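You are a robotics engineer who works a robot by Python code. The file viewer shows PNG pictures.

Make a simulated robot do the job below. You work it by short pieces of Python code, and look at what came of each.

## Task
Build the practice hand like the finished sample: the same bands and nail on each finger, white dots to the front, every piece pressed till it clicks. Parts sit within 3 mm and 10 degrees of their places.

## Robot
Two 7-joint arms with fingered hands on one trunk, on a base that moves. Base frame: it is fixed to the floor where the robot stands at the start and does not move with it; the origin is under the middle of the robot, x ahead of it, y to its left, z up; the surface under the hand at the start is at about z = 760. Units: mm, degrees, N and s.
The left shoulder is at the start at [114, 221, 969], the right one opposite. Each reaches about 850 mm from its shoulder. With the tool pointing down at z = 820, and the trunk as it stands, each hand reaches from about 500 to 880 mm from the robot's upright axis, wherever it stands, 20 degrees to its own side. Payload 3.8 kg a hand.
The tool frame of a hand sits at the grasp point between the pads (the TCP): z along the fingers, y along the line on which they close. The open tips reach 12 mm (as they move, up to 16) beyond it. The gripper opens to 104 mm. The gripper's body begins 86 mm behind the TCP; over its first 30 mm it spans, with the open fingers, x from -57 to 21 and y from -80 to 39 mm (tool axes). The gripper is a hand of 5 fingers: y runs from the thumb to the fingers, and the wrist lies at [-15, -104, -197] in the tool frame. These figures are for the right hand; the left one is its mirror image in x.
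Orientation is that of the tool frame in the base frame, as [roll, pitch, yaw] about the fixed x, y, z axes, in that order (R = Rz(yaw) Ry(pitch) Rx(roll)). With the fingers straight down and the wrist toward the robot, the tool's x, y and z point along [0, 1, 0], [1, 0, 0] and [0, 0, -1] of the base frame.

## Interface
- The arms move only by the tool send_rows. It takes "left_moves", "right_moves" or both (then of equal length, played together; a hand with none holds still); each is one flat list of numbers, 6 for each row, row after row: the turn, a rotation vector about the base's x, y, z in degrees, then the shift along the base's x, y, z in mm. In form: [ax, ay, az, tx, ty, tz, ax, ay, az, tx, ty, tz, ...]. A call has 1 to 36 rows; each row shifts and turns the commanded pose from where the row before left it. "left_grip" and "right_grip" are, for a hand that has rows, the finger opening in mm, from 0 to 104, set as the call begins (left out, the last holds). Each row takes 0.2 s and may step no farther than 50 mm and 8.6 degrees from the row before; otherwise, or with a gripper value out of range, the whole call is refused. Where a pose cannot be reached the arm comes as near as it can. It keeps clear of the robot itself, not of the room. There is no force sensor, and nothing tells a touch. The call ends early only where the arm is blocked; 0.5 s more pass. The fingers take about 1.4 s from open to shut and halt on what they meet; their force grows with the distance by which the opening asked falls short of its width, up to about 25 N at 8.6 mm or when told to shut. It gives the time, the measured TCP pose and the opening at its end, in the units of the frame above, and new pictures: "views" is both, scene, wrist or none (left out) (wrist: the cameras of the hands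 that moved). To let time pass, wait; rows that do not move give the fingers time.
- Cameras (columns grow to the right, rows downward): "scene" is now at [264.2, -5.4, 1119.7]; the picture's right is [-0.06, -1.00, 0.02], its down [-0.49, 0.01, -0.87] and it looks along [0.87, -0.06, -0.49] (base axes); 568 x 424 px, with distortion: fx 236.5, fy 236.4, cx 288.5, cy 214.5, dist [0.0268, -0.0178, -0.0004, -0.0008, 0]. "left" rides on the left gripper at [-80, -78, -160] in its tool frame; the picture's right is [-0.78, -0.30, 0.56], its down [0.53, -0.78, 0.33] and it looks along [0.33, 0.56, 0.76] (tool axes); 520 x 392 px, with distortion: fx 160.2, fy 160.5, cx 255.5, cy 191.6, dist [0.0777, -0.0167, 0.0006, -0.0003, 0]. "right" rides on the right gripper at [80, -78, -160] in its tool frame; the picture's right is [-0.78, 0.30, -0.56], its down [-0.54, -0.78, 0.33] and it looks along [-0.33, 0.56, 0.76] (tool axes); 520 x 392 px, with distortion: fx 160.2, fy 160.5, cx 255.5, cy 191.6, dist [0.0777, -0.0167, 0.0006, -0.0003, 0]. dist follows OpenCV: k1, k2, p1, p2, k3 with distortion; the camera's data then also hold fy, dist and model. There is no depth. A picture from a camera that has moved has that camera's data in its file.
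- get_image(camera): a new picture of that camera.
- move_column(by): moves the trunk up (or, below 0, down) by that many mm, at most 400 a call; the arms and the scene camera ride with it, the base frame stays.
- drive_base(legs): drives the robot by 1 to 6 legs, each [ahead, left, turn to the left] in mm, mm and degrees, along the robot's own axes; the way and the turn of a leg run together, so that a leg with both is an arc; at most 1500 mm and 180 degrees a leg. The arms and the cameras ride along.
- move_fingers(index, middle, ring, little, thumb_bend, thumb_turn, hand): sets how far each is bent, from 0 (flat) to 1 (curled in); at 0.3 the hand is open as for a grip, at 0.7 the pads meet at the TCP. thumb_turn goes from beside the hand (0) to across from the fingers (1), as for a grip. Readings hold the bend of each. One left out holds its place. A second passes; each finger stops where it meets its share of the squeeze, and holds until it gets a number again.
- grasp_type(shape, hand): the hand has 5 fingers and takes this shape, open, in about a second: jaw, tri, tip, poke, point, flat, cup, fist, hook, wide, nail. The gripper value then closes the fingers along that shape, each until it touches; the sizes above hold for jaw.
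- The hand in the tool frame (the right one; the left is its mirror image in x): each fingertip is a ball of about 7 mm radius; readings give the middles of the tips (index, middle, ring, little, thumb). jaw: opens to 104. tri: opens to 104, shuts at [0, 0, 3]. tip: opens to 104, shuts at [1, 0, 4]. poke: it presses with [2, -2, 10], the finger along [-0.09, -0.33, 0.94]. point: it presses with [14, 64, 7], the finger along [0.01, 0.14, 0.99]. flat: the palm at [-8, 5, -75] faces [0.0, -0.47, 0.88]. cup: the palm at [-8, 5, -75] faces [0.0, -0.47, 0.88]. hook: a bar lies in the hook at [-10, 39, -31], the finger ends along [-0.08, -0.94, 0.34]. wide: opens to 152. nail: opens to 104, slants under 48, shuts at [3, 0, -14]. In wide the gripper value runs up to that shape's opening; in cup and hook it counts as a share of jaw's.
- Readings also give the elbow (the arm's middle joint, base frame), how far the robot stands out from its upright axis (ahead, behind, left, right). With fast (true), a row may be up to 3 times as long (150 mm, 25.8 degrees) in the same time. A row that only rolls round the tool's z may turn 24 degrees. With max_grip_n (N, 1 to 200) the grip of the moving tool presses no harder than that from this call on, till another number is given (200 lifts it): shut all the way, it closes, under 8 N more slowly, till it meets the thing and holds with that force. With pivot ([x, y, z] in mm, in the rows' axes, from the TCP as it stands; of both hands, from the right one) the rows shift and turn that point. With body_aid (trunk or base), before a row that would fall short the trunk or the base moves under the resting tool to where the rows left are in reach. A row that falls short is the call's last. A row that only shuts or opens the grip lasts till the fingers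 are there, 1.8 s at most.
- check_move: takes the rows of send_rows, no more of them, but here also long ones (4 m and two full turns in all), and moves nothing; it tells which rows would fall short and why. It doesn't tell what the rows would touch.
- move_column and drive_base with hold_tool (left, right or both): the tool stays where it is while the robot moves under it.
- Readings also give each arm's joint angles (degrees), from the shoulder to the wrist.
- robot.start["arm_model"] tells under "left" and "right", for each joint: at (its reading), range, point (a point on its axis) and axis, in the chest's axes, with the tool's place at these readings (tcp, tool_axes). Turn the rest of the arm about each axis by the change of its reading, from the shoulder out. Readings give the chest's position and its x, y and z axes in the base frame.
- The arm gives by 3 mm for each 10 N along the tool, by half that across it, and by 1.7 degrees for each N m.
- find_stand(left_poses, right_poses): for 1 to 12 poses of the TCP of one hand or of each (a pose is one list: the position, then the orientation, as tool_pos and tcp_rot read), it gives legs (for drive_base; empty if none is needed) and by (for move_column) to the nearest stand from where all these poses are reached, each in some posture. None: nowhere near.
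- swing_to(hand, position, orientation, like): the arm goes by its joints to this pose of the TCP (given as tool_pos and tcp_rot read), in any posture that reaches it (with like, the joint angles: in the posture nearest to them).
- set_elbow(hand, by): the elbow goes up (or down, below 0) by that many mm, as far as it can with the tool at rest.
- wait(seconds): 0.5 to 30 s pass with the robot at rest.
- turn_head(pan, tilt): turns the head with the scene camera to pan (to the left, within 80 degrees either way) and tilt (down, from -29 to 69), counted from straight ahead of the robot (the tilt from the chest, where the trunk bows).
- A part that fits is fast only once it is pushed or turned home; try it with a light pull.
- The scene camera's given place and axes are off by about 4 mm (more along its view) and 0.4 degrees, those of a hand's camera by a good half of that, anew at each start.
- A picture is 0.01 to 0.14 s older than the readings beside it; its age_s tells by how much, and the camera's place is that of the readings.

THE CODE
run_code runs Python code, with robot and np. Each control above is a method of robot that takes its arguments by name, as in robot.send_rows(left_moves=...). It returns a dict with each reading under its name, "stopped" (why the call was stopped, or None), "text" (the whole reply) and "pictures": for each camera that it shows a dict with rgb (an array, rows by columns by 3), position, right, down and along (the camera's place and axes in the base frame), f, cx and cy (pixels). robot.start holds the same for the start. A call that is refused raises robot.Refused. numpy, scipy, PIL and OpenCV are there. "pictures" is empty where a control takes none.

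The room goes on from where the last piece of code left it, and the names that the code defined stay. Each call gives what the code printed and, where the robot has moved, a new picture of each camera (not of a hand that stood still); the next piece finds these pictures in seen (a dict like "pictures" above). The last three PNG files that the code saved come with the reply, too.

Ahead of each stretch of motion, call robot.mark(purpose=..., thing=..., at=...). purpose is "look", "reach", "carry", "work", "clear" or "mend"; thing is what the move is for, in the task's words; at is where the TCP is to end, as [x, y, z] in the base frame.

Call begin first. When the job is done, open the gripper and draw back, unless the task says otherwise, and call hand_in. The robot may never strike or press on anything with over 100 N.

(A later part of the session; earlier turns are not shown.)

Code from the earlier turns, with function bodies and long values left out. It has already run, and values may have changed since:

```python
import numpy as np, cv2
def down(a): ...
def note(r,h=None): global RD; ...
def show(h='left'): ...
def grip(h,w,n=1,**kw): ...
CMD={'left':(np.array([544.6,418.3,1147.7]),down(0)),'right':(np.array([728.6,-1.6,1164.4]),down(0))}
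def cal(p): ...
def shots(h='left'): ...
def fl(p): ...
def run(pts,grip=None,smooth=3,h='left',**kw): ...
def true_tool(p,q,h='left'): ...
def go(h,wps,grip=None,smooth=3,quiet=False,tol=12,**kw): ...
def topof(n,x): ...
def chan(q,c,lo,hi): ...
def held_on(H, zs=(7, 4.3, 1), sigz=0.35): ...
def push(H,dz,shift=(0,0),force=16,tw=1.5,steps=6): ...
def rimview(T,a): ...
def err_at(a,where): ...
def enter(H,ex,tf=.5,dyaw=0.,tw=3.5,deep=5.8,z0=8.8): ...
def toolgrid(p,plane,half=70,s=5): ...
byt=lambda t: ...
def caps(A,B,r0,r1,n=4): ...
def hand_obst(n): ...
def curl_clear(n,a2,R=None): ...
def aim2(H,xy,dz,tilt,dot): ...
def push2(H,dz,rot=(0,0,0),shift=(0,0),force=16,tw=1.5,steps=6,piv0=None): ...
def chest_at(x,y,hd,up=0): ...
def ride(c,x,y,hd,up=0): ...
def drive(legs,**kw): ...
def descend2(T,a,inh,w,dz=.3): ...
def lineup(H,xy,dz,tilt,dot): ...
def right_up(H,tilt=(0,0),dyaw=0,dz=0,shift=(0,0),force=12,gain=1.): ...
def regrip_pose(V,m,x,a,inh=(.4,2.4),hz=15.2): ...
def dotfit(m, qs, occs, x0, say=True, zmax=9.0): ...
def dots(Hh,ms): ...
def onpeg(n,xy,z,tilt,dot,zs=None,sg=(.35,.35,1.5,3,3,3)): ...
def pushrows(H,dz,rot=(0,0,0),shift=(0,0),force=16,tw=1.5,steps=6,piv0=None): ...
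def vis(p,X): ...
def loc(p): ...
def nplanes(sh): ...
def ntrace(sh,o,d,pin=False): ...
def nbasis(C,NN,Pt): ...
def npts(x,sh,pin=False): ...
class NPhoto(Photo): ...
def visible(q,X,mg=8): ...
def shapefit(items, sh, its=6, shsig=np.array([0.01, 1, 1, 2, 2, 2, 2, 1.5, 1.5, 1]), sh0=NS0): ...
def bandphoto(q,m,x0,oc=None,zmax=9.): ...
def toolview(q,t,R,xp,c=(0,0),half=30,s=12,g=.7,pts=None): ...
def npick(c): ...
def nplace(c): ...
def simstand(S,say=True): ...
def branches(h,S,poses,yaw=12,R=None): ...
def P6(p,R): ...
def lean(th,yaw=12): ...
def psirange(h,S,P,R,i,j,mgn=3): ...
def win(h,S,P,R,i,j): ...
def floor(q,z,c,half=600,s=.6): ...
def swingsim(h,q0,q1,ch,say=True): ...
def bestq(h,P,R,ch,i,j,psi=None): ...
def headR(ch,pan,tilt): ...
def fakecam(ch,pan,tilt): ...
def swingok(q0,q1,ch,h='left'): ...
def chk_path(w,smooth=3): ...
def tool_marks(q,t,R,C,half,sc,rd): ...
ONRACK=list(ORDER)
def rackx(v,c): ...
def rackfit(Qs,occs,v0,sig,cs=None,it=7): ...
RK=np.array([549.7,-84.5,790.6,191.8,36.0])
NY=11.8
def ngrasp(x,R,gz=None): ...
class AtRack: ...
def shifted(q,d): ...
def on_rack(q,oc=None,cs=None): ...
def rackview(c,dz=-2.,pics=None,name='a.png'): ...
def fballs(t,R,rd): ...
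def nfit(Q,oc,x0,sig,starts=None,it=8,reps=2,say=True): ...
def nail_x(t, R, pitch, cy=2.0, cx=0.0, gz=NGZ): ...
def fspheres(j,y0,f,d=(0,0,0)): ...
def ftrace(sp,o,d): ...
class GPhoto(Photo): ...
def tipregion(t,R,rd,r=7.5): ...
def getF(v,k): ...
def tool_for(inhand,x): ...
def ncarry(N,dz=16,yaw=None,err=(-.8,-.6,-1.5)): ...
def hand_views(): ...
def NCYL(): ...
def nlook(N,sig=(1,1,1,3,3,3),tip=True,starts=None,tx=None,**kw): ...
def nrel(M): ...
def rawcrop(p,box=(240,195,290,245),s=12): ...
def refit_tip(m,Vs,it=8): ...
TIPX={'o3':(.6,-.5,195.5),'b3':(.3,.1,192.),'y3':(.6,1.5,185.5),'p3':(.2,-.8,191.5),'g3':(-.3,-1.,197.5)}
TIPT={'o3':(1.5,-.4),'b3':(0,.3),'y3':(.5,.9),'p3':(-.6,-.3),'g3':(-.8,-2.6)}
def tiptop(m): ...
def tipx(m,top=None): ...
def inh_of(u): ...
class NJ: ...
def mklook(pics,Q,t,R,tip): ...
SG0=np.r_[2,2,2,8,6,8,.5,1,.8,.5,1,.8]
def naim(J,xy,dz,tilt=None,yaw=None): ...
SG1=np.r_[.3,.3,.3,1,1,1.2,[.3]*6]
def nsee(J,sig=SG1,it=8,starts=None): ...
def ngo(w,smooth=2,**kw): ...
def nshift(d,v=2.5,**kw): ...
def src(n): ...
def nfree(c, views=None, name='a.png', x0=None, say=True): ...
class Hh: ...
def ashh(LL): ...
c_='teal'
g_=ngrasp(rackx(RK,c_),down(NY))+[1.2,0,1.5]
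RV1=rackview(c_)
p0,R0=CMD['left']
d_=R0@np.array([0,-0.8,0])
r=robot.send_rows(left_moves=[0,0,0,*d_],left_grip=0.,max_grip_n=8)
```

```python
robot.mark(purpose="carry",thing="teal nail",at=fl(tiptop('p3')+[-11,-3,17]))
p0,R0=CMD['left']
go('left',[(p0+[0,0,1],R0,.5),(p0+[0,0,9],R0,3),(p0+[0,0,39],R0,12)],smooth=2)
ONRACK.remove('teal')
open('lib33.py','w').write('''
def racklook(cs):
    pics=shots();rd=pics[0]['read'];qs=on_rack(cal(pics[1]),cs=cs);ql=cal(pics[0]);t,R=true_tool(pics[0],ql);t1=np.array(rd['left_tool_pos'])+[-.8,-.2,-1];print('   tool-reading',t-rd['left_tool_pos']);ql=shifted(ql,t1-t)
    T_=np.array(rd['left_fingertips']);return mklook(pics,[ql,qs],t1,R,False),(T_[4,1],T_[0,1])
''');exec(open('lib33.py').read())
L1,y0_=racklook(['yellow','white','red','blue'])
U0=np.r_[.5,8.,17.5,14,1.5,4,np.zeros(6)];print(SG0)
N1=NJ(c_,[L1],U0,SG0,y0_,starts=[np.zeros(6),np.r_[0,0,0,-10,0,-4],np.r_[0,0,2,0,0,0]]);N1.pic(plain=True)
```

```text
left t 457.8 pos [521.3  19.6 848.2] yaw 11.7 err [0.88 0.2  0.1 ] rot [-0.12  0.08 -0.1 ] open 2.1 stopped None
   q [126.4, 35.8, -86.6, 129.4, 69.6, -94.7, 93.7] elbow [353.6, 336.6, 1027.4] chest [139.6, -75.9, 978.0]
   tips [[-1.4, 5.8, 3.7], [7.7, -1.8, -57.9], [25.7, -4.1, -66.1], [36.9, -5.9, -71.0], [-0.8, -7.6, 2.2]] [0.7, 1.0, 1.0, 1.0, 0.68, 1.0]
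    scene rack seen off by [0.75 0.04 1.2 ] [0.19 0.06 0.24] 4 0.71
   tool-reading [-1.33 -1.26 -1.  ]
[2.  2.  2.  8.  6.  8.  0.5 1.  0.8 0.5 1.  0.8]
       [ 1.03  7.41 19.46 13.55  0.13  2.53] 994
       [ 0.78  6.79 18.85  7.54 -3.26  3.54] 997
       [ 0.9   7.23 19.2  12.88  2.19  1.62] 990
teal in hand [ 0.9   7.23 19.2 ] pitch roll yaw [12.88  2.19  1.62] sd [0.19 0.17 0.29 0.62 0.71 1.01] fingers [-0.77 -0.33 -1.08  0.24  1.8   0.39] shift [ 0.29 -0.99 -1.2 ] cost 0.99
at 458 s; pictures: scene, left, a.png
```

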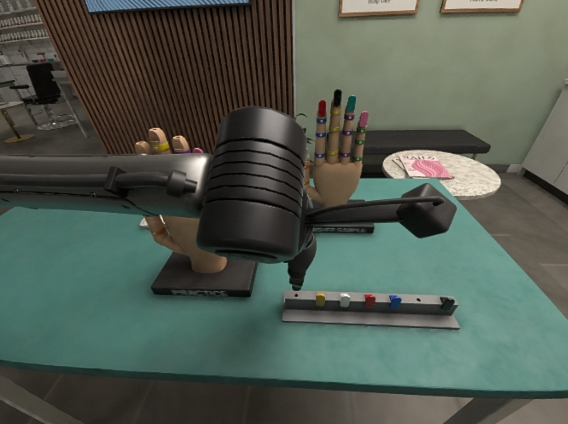

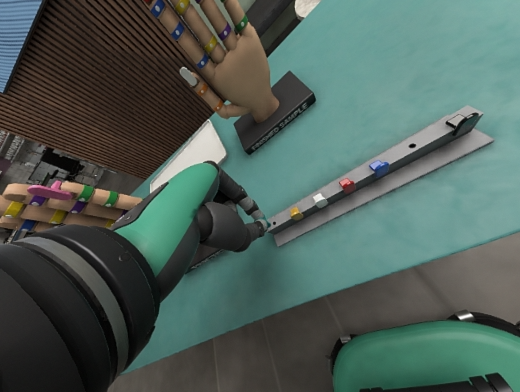

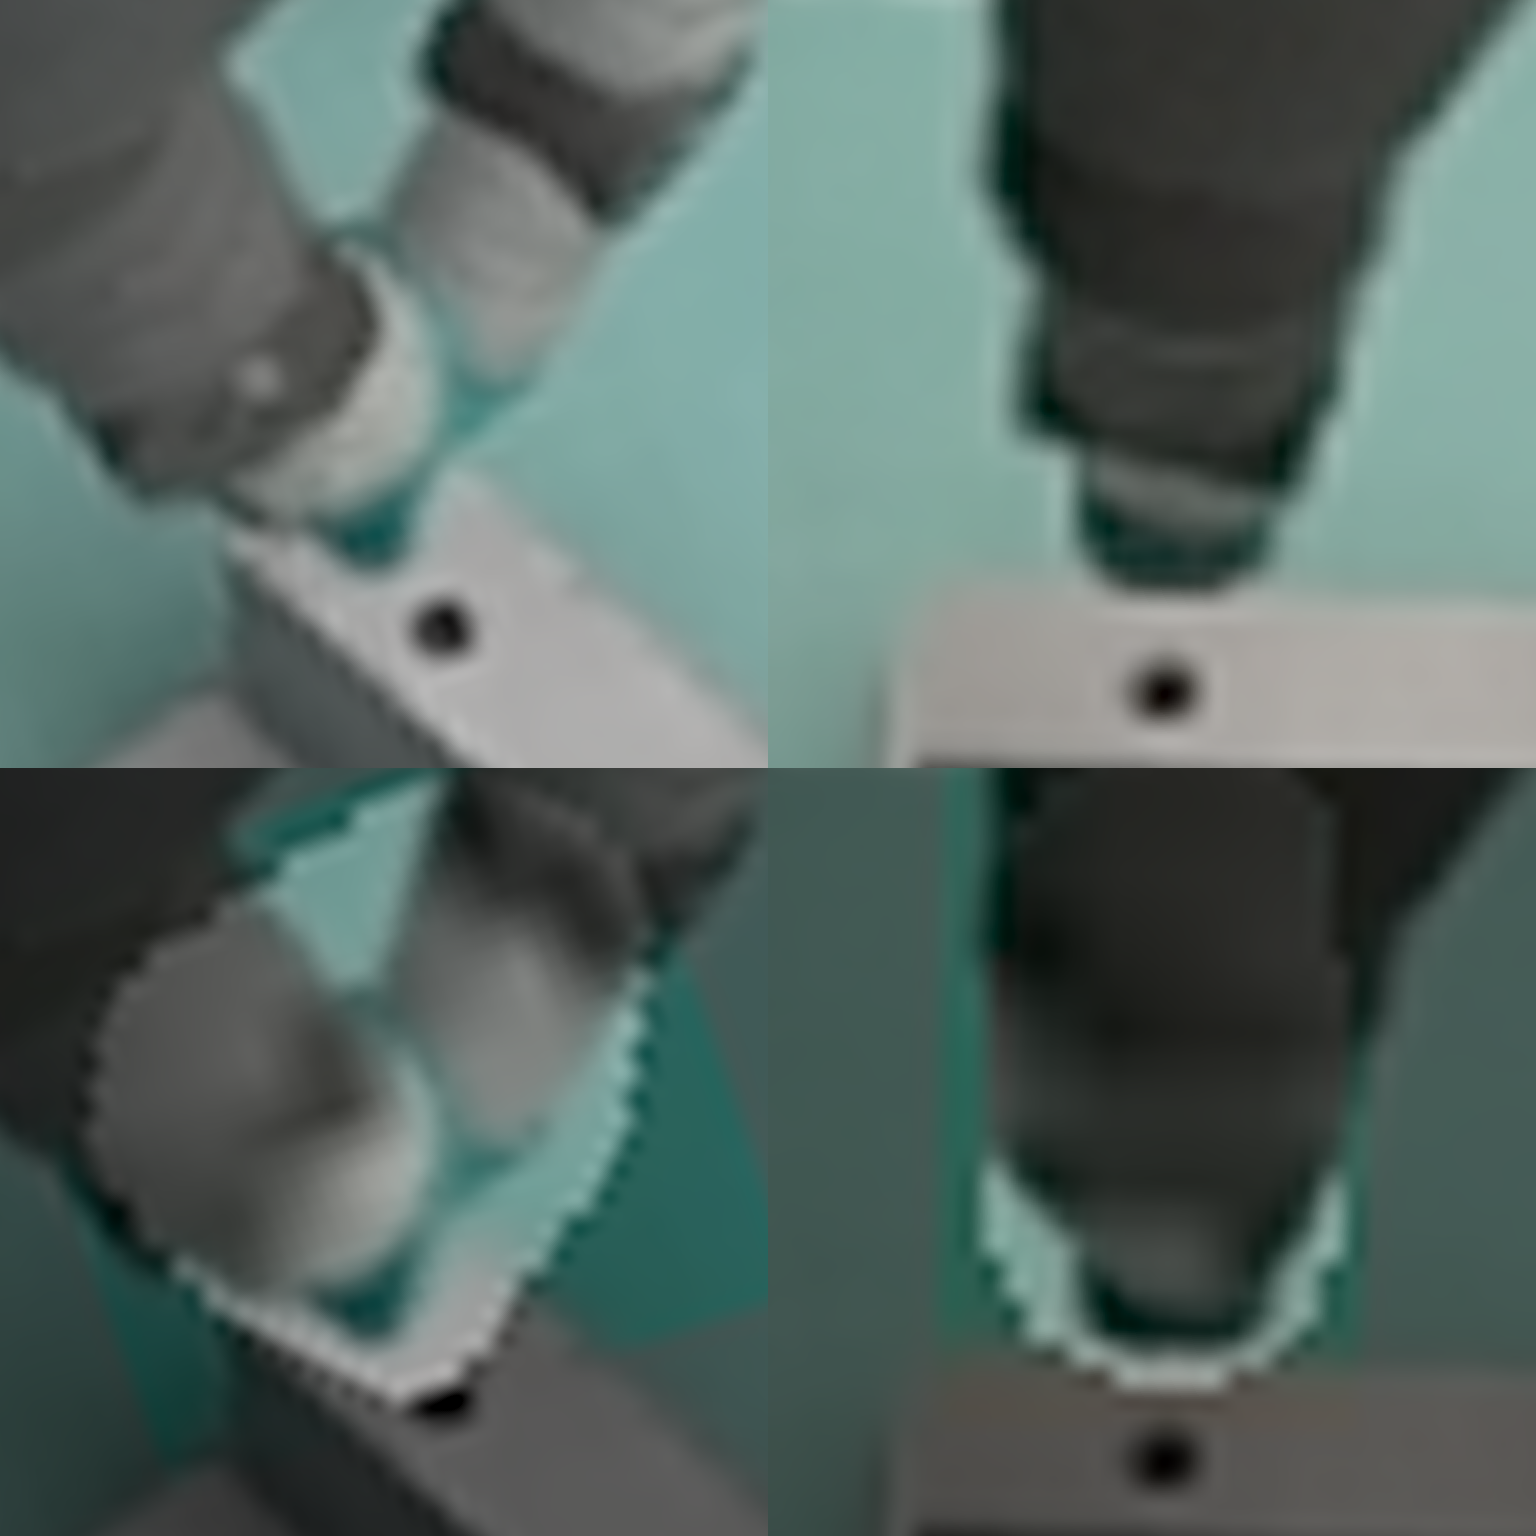

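```python
ncarry(N1,16,190.5)
L2=mklook(*hand_views(),True)
J=NJ(c_,[L1,L2],N1.u,SG0,y0_,starts=[np.zeros(6),np.r_[0,0,-1.5,0,0,3]]);J.pic(plain=True)
```

```text
12 rows: every row is in reach | model: arm clearance 143, ik err 0.1, lowest elbow 1028, margin 14, max step 5, q end [138.  57. -72. 118.  78. -94.  56.] elbow [ 253.  403. 1051.]
left t 460.5 pos [ 557.3  178.6 1042.6] yaw 8.5 err [ 0.35  0.23 -1.13] rot [ 0.11 -0.01  0.12] open 0.6 stopped None
   q [137.3, 57.3, -71.2, 118.1, 77.1, -94.7, 55.8] elbow [255.6, 405.6, 1053.6] chest [138.1, -76.2, 980.6]
   tips [[-2.1, 6.3, 4.0], [7.7, -1.8, -57.9], [25.7, -4.1, -66.1], [36.9, -5.9, -71.0], [-2.2, -7.5, 1.8]] [0.69, 1.0, 1.0, 1.0, 0.68, 1.0]
   tool-cmd [ 0.04 -0.53 -3.25] tool-reading [-0.31 -0.76 -2.13]
       [-0.18  6.74 18.52 13.75  0.5  -0.21] 3620
       [-0.12  6.81 18.54 13.52  0.99  0.14] 3629
teal in hand [-0.18  6.74 18.52] pitch roll yaw [13.75  0.5  -0.21] sd [0.1  0.1  0.13 0.51 0.44 0.5 ] fingers [-1.47 -0.25 -0.87 -0.66  1.14 -1.05] shift [-0.31 -0.41  0.6 ] cost 1.09
    top off [ 0.89  0.39 -0.28] | PIN END against hole [-0.61 -1.23] origin [-0.5  -1.41] dz 15.1 tilt [ 1.06 -1.69] yaw 189.0
at 461 s; pictures: scene, left, a.png
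```

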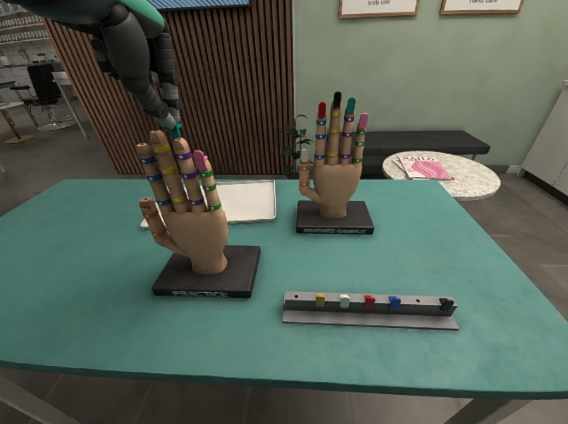

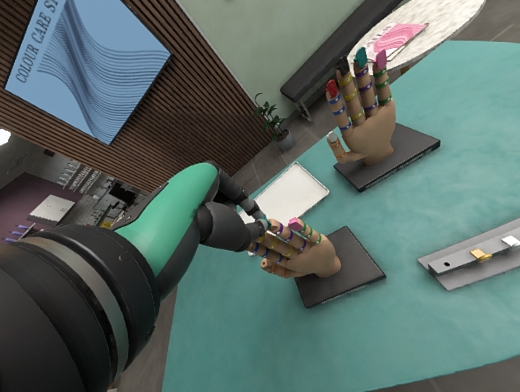

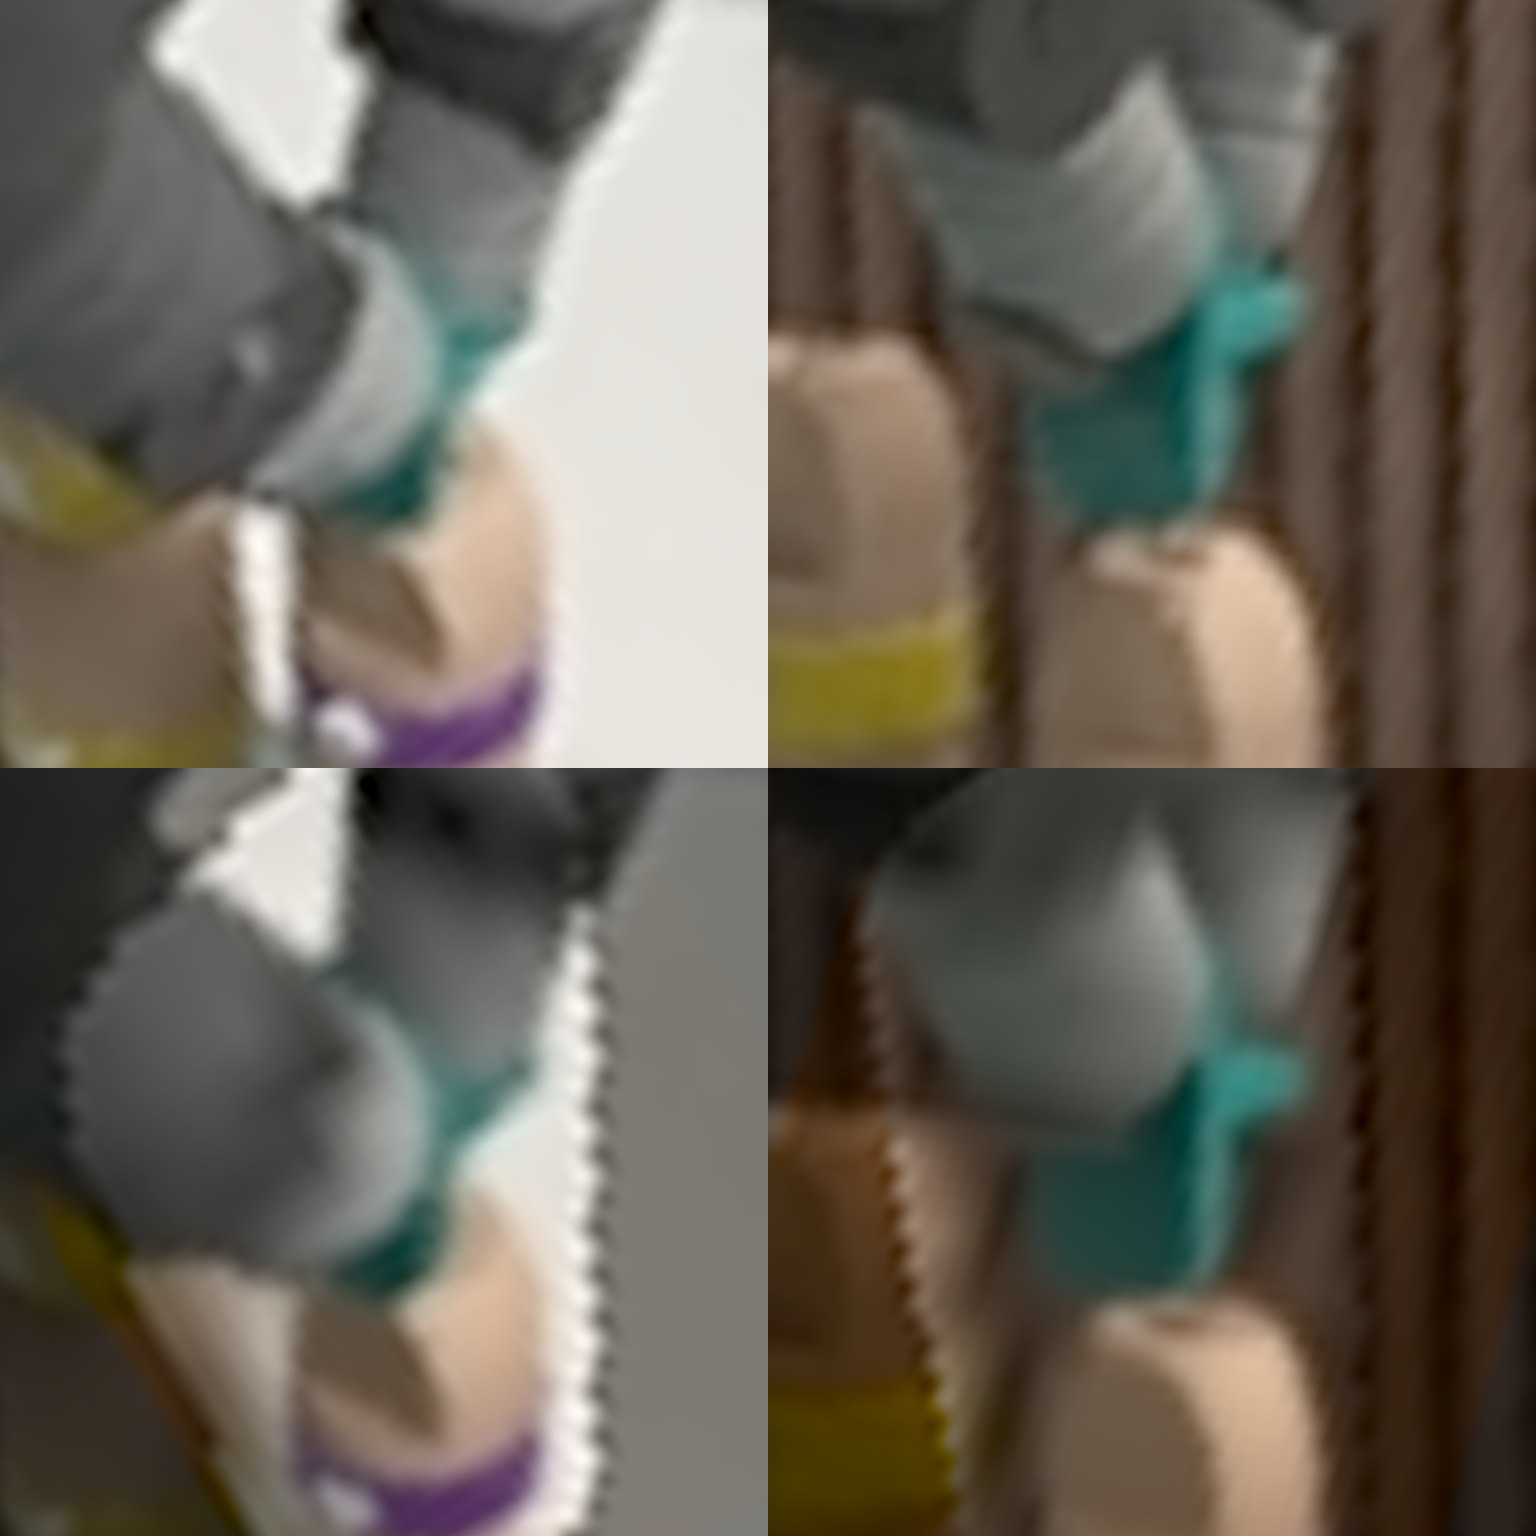

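```python
ngo([(*naim(J,(-.5,0.1),13.5,(0,-.3),190.5),3,2.5),(*naim(J,(-.3,0.1),8.5,(0,-.3),190.5),3,2.5)])
J2=nsee(J);J2.pic(plain=True)
```

```text
4 rows: every row is in reach | model: arm clearance 189, ik err 0.0, lowest elbow 1047, margin 21, max step 1, q end [136.  59. -71. 120.  76. -93.  58.] elbow [ 248.  407. 1047.]
left t 461.6 pos [ 558.4  180.5 1037.4] yaw 10.3 err [1.5  0.56 0.38] rot [-0.16 -0.01 -0.05] open 3.0 stopped None
   q [136.3, 58.8, -71.1, 120.0, 76.0, -93.7, 58.3] elbow [245.8, 408.7, 1047.5] chest [138.0, -76.1, 980.6]
   tips [[-0.7, 6.1, 3.9], [7.7, -1.8, -57.9], [25.7, -4.1, -66.1], [36.9, -5.9, -71.0], [-2.7, -7.0, 2.0]] [0.69, 1.0, 1.0, 1.0, 0.68, 1.0]
   tool-cmd [-0.17 -0.33 -2.77] tool-reading [-1.67 -0.89 -3.15]
teal in hand [-0.1   6.75 18.41] pitch roll yaw [13.62  0.06  1.46] sd [0.11 0.13 0.12 0.62 0.55 0.6 ] fingers [-1.96  0.14 -0.76 -0.45  1.38 -1.31] shift [-0.39 -0.39  0.86] cost 1.14
    top off [ 1.23  0.59 -0.73] | PIN END against hole [-0.85  0.1 ] origin [-0.86  0.04] dz 9.5 tilt [-0.07 -0.58] yaw 192.0
at 462 s; pictures: scene, left, a.png
```

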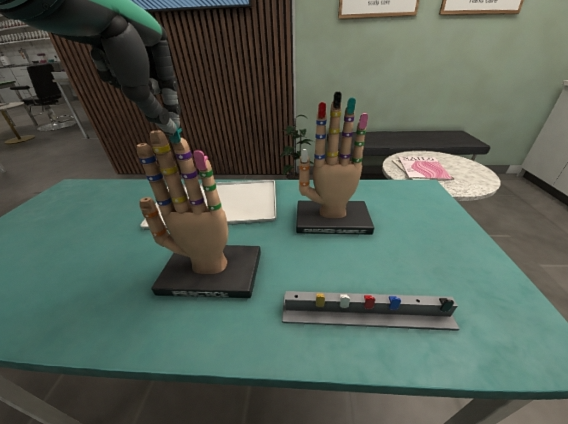

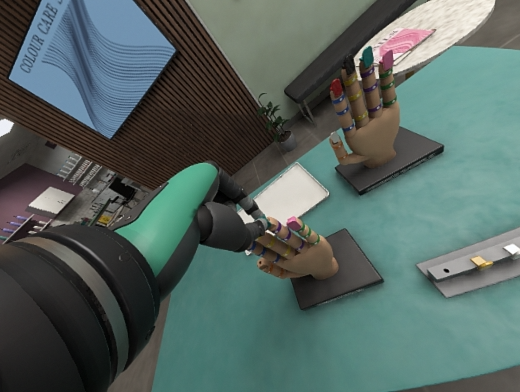

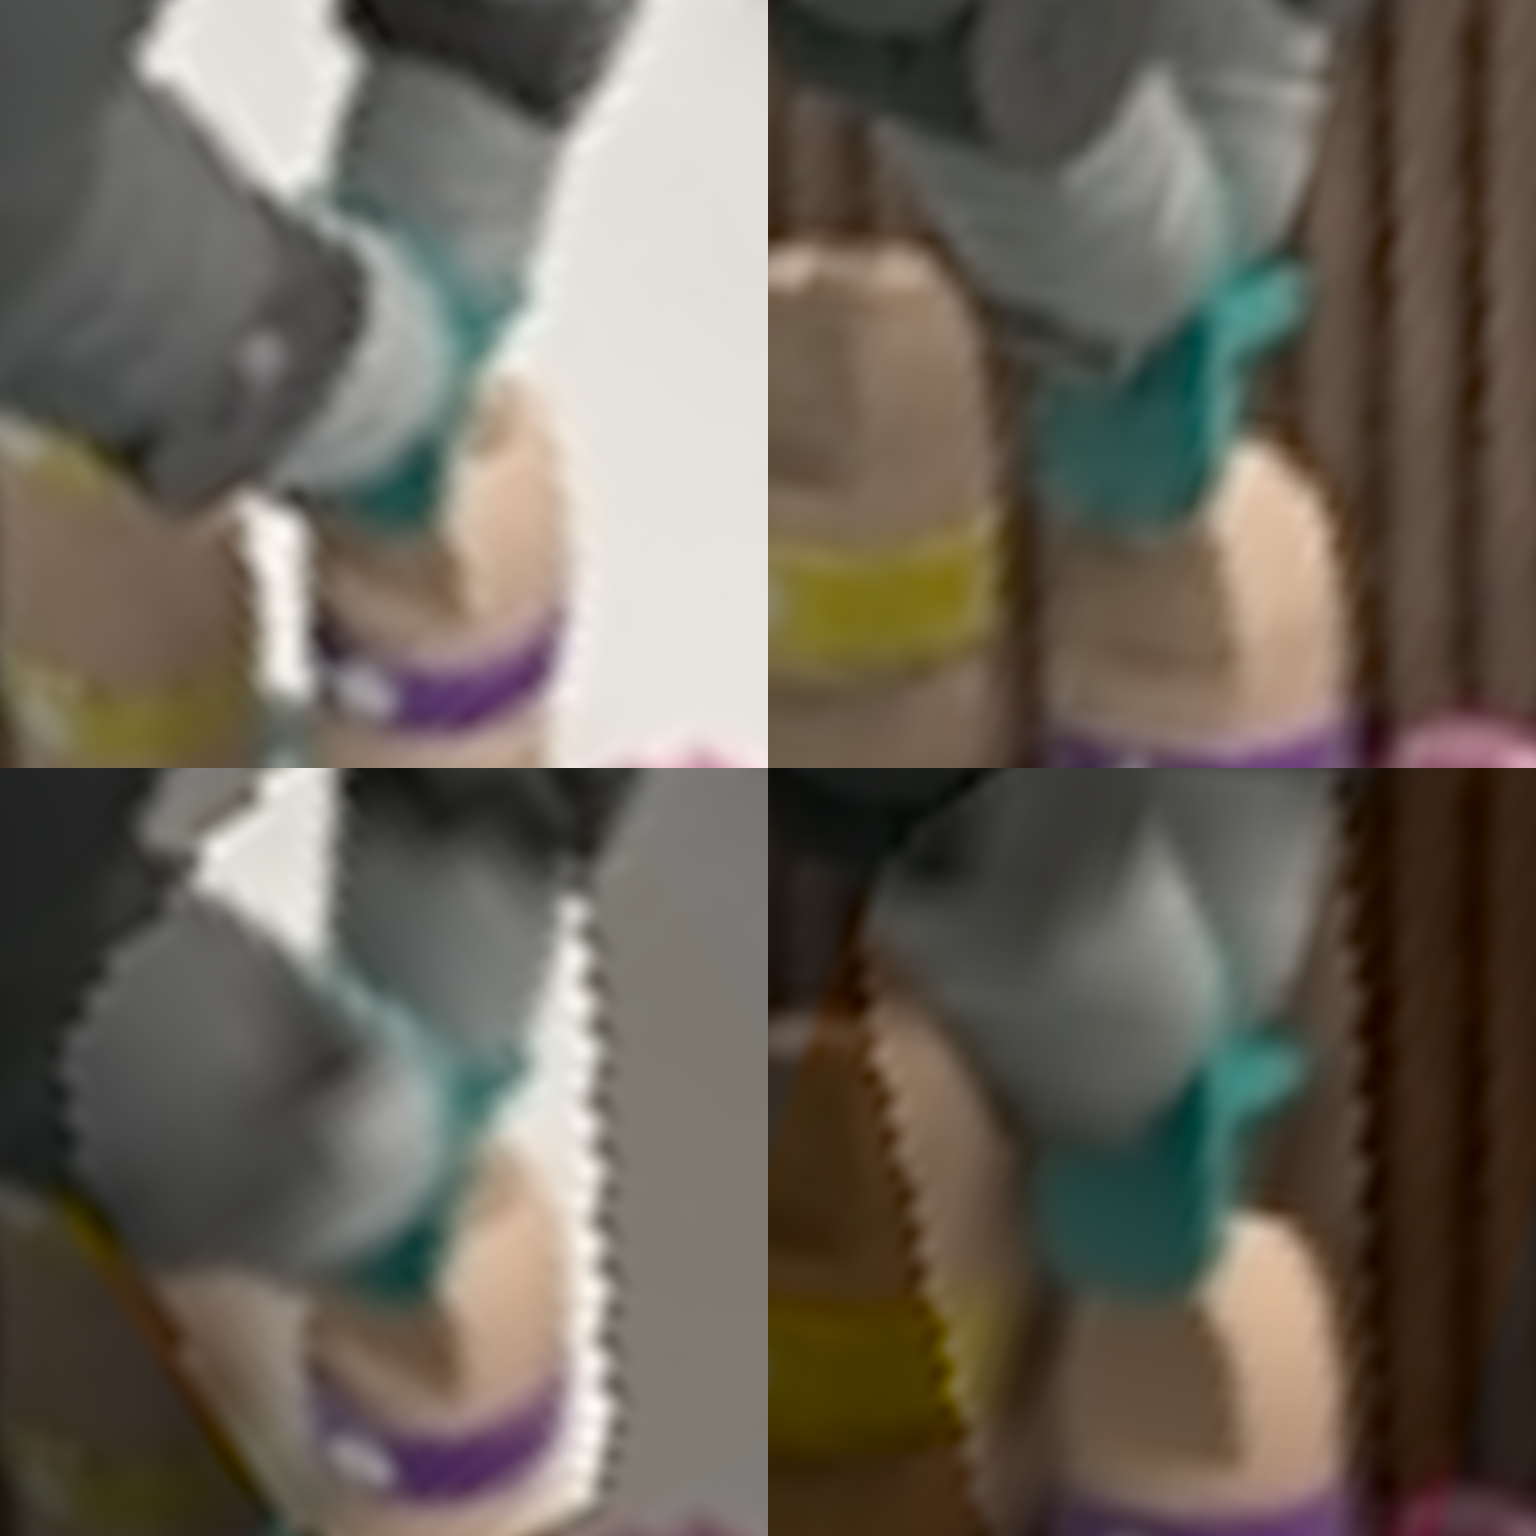

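```python
nshift([1.0,-0.1,-2.0],v=1.2)
J3=nsee(J2);J3.pic(plain=True)
```

```text
left t 462.2 pos [ 557.9  180.7 1034.8] yaw 10.3 err [-0.    0.86 -0.22] rot [-0.16 -0.01 -0.05] open 3.0 stopped None
   q [136.1, 58.9, -71.2, 120.1, 75.9, -93.5, 58.4] elbow [248.2, 405.2, 1045.3] chest [138.0, -76.1, 980.6]
   tips [[-0.7, 6.1, 3.9], [7.7, -1.8, -57.9], [25.7, -4.1, -66.1], [36.9, -5.9, -71.0], [-2.7, -7.0, 2.0]] [0.69, 1.0, 1.0, 1.0, 0.68, 1.0]
   tool-cmd [-0.8  -0.35 -2.27] tool-reading [-0.8  -1.21 -2.05]
teal in hand [-0.09  6.6  18.1 ] pitch roll yaw [12.26  0.24  3.26] sd [0.09 0.12 0.13 0.56 0.54 0.6 ] fingers [-2.07  0.17 -0.89 -0.5   1.58 -1.18] shift [-0.82 -0.55  1.1 ] cost 1.16
    top off [ 1.52  0.84 -0.98] | PIN END against hole [-0.83 -0.3 ] origin [-0.99 -0.37] dz 8.6 tilt [-1.49 -0.67] yaw 193.7
at 462 s; pictures: scene, a.png
```

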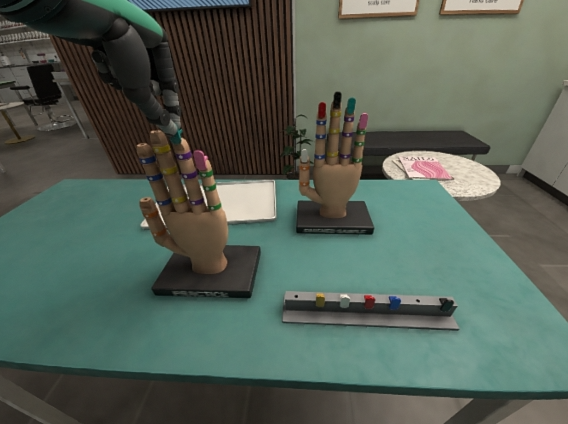

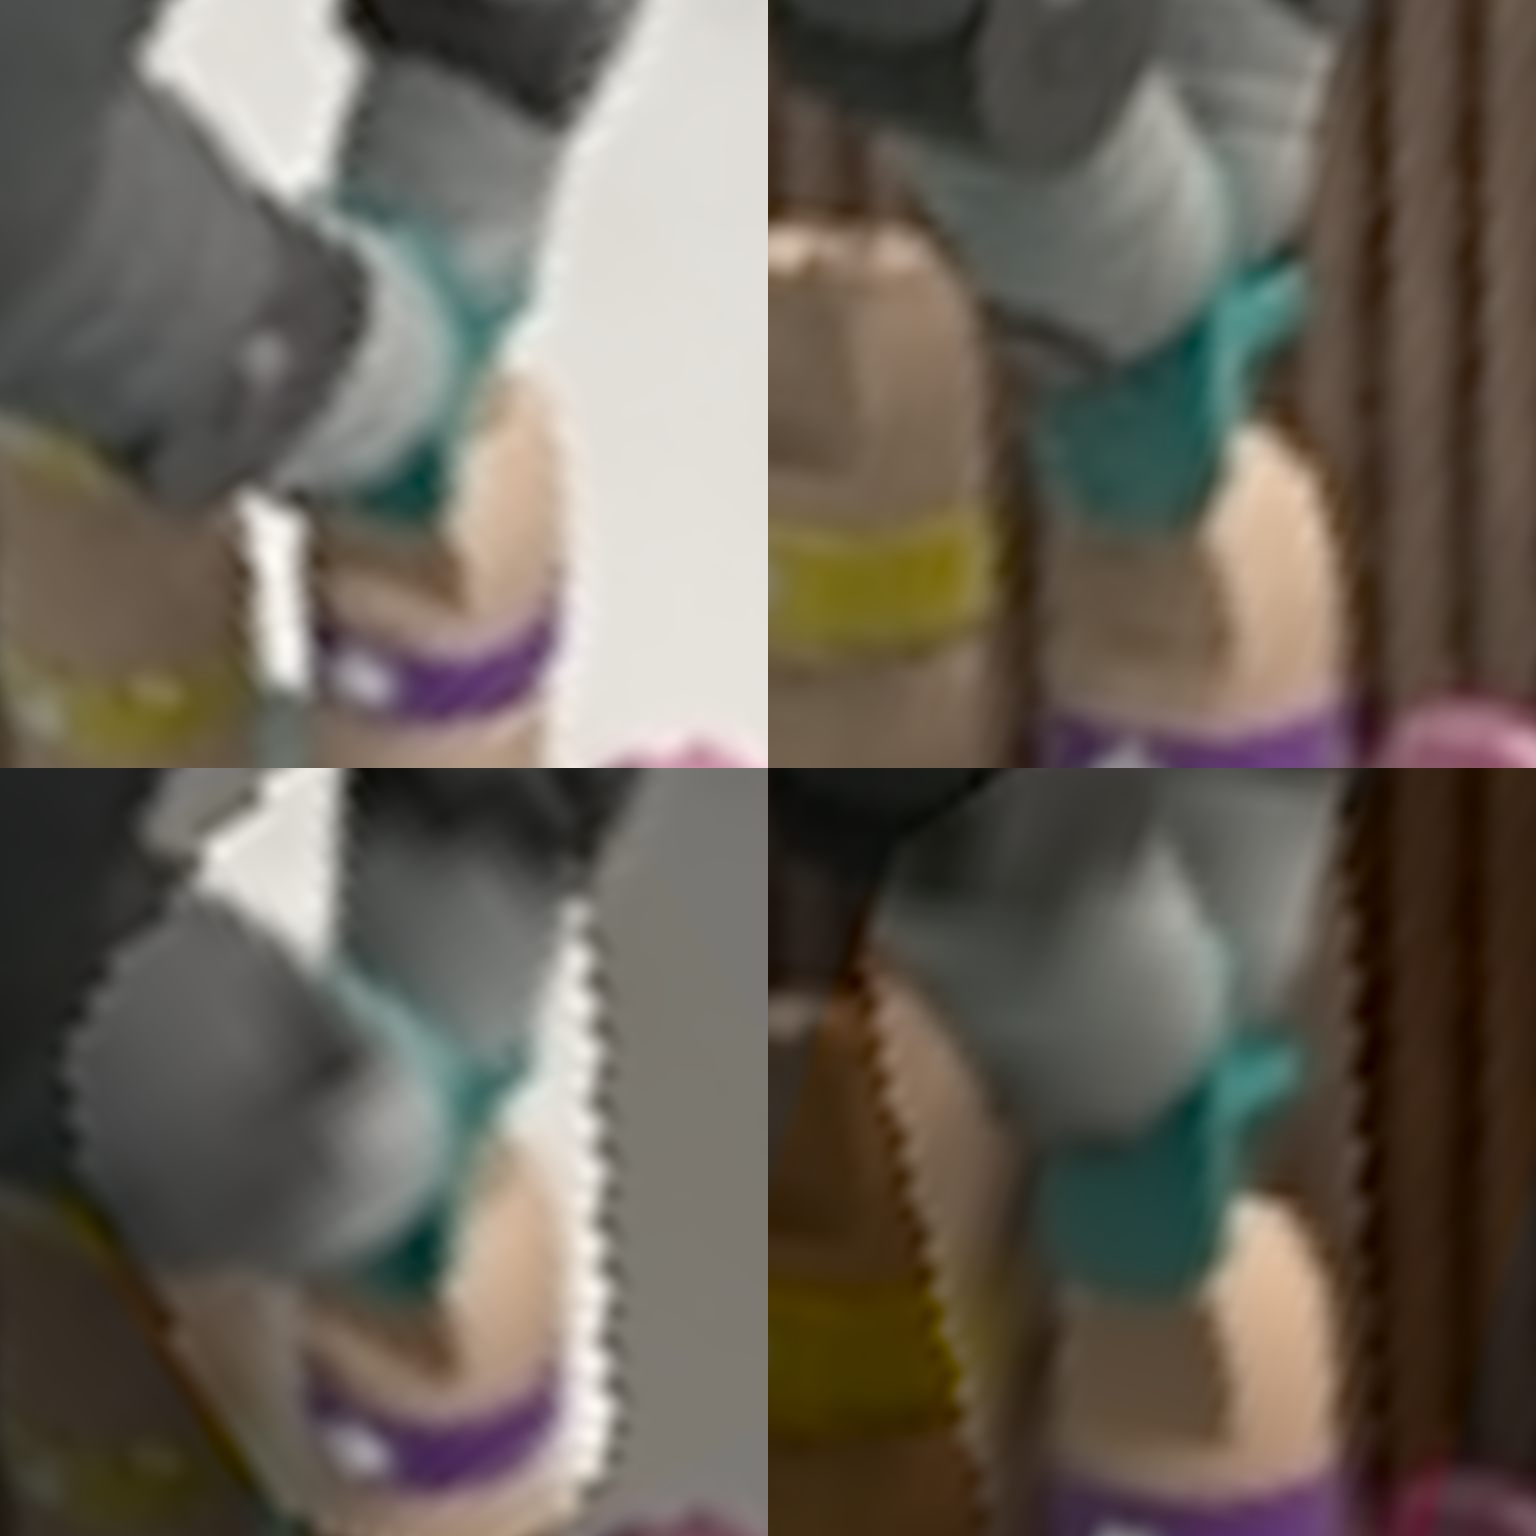

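```python
nshift([0.7,0.2,-2.0],v=1.1)
J3=nsee(J2);J3.pic(plain=True)
```

```text
left t 462.8 pos [ 557.6  180.5 1032.4] yaw 10.3 err [-1.    0.46 -0.62] rot [-0.04 -0.09 -0.05] open 3.0 stopped None
   q [135.8, 59.1, -71.3, 120.5, 75.6, -93.3, 58.5] elbow [244.9, 407.4, 1047.2] chest [137.9, -76.1, 980.6]
   tips [[-0.7, 6.1, 3.9], [7.7, -1.8, -57.9], [25.7, -4.1, -66.1], [36.9, -5.9, -71.0], [-2.7, -7.0, 2.0]] [0.69, 1.0, 1.0, 1.0, 0.68, 1.0]
   tool-cmd [-1.04 -0.56 -2.71] tool-reading [-0.04 -1.02 -2.09]
teal in hand [ 0.07  6.57 18.32] pitch roll yaw [13.41 -0.08  2.46] sd [0.1  0.11 0.14 0.58 0.52 0.63] fingers [-2.21  0.08 -0.97 -0.54  1.41 -1.45] shift [0.06 0.17 0.68] cost 1.18
    top off [ 1.64  0.85 -0.86] | PIN END against hole [-0.64 -0.14] origin [-0.67 -0.22] dz 5.8 tilt [-0.25 -0.8 ] yaw 192.9
at 463 s; pictures: scene, a.png
```

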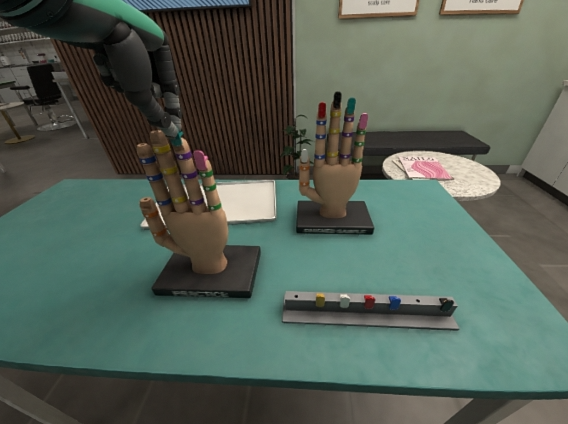

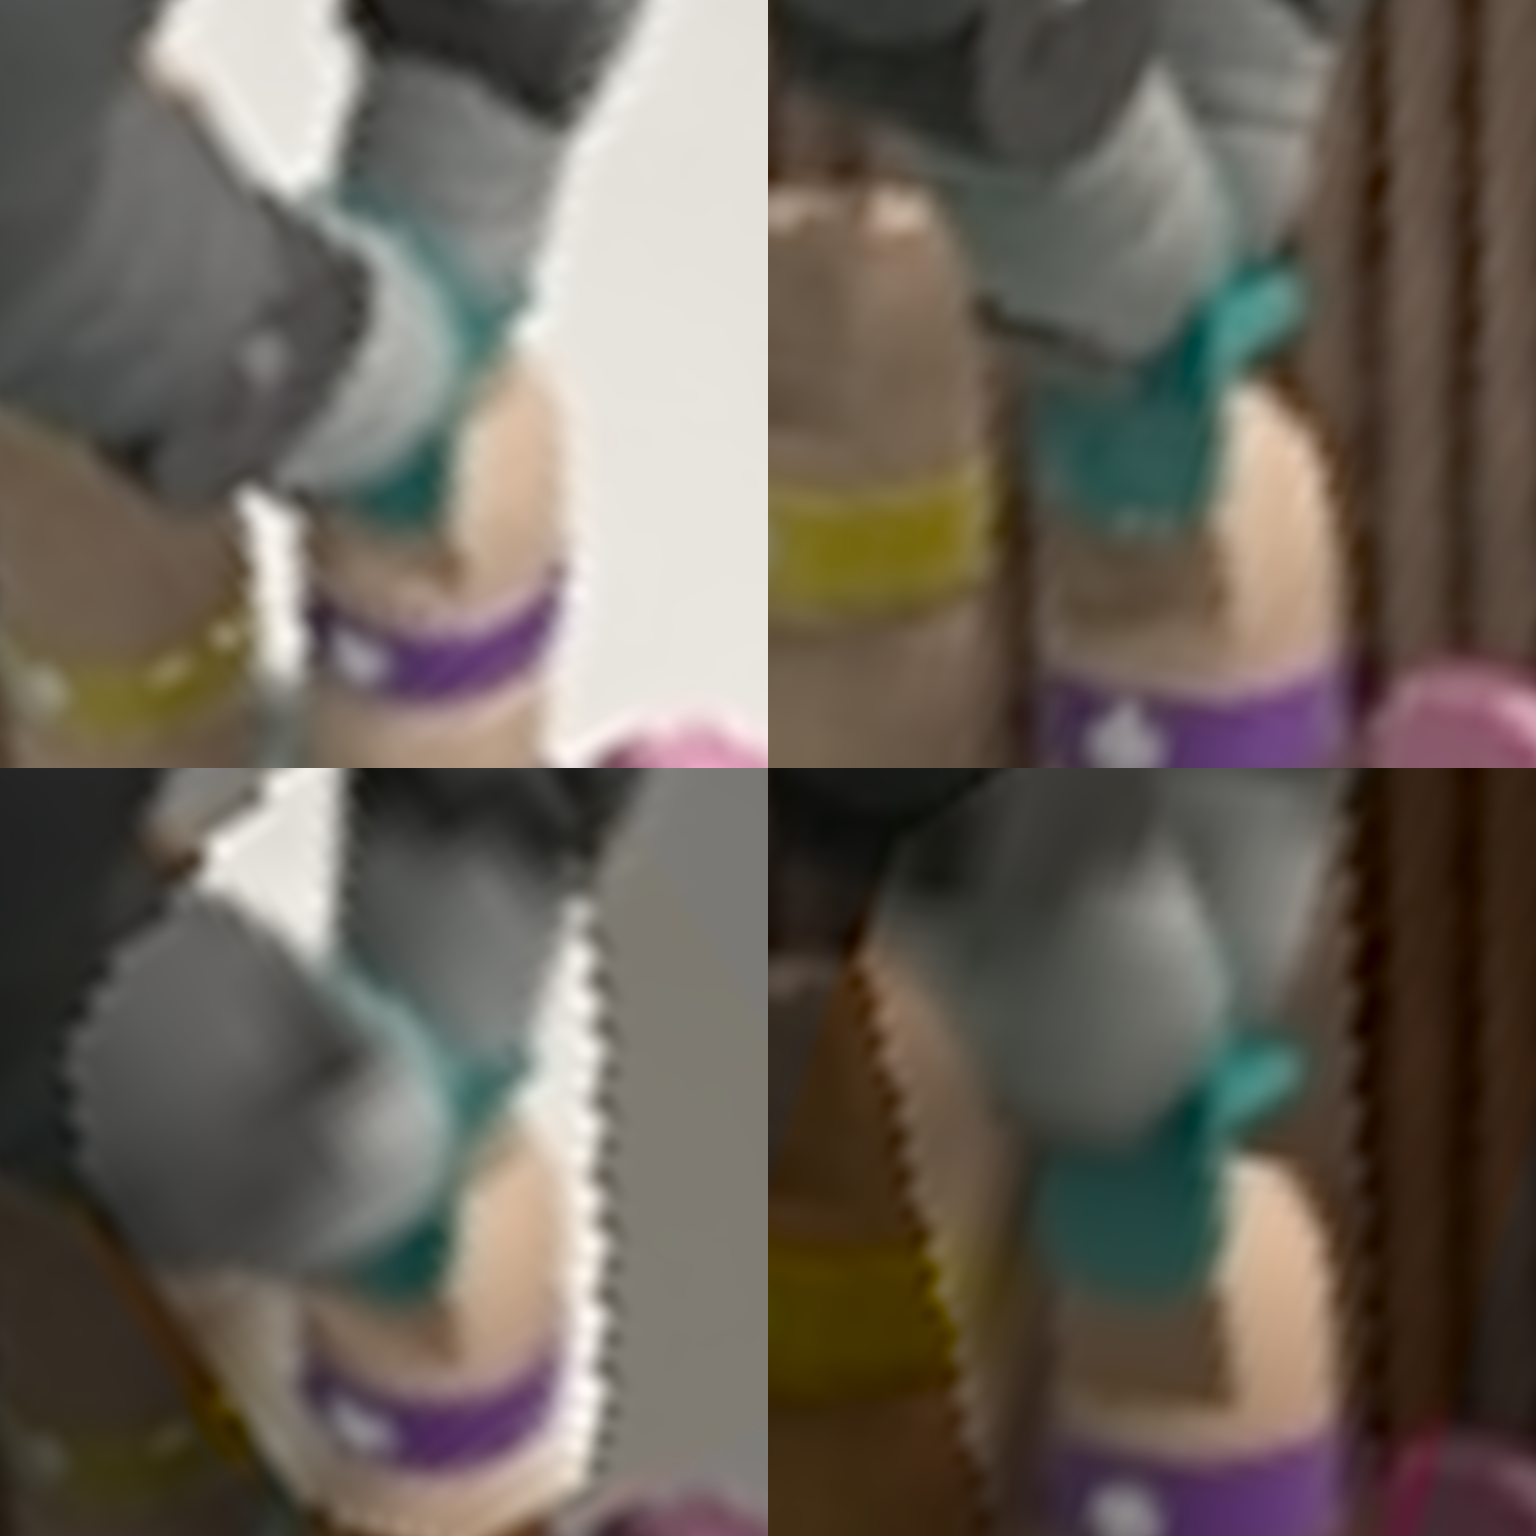

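```python
nshift([0.4,0.1,-3.2],v=1.6)
J4=nsee(J3,sig=np.r_[np.array(SG1[:6])*2,SG1[6:]]);J4.pic(plain=True)
```

```text
left t 463.7 pos [ 558.6  179.1 1030.1] yaw 10.2 err [-0.4  -1.04  0.28] rot [ 0.05 -0.07 -0.05] open 2.8 stopped None
   q [135.5, 59.3, -71.4, 120.8, 75.4, -93.1, 58.7] elbow [246.8, 407.5, 1041.0] chest [137.9, -76.1, 980.6]
   tips [[-0.7, 6.1, 3.9], [7.7, -1.8, -57.9], [25.7, -4.1, -66.1], [36.9, -5.9, -71.0], [-2.7, -7.0, 2.0]] [0.7, 1.0, 1.0, 1.0, 0.68, 1.0]
   tool-cmd [-1.05 -0.45 -2.63] tool-reading [-0.64  0.59 -2.91]
teal in hand [-0.17  6.21 17.77] pitch roll yaw [10.96 -2.55  4.04] sd [0.11 0.14 0.19 0.77 0.71 0.59] fingers [-2.47 -0.18 -1.61 -0.42  1.8  -1.36] shift [-0.73 -0.57  0.93] cost 1.13
    top off [ 1.31  0.69 -0.67] | PIN END against hole [-0.13  0.2 ] origin [-0.36 -0.18] dz 2.9 tilt [-2.23 -3.63] yaw 194.5
at 464 s; pictures: scene, a.png
```

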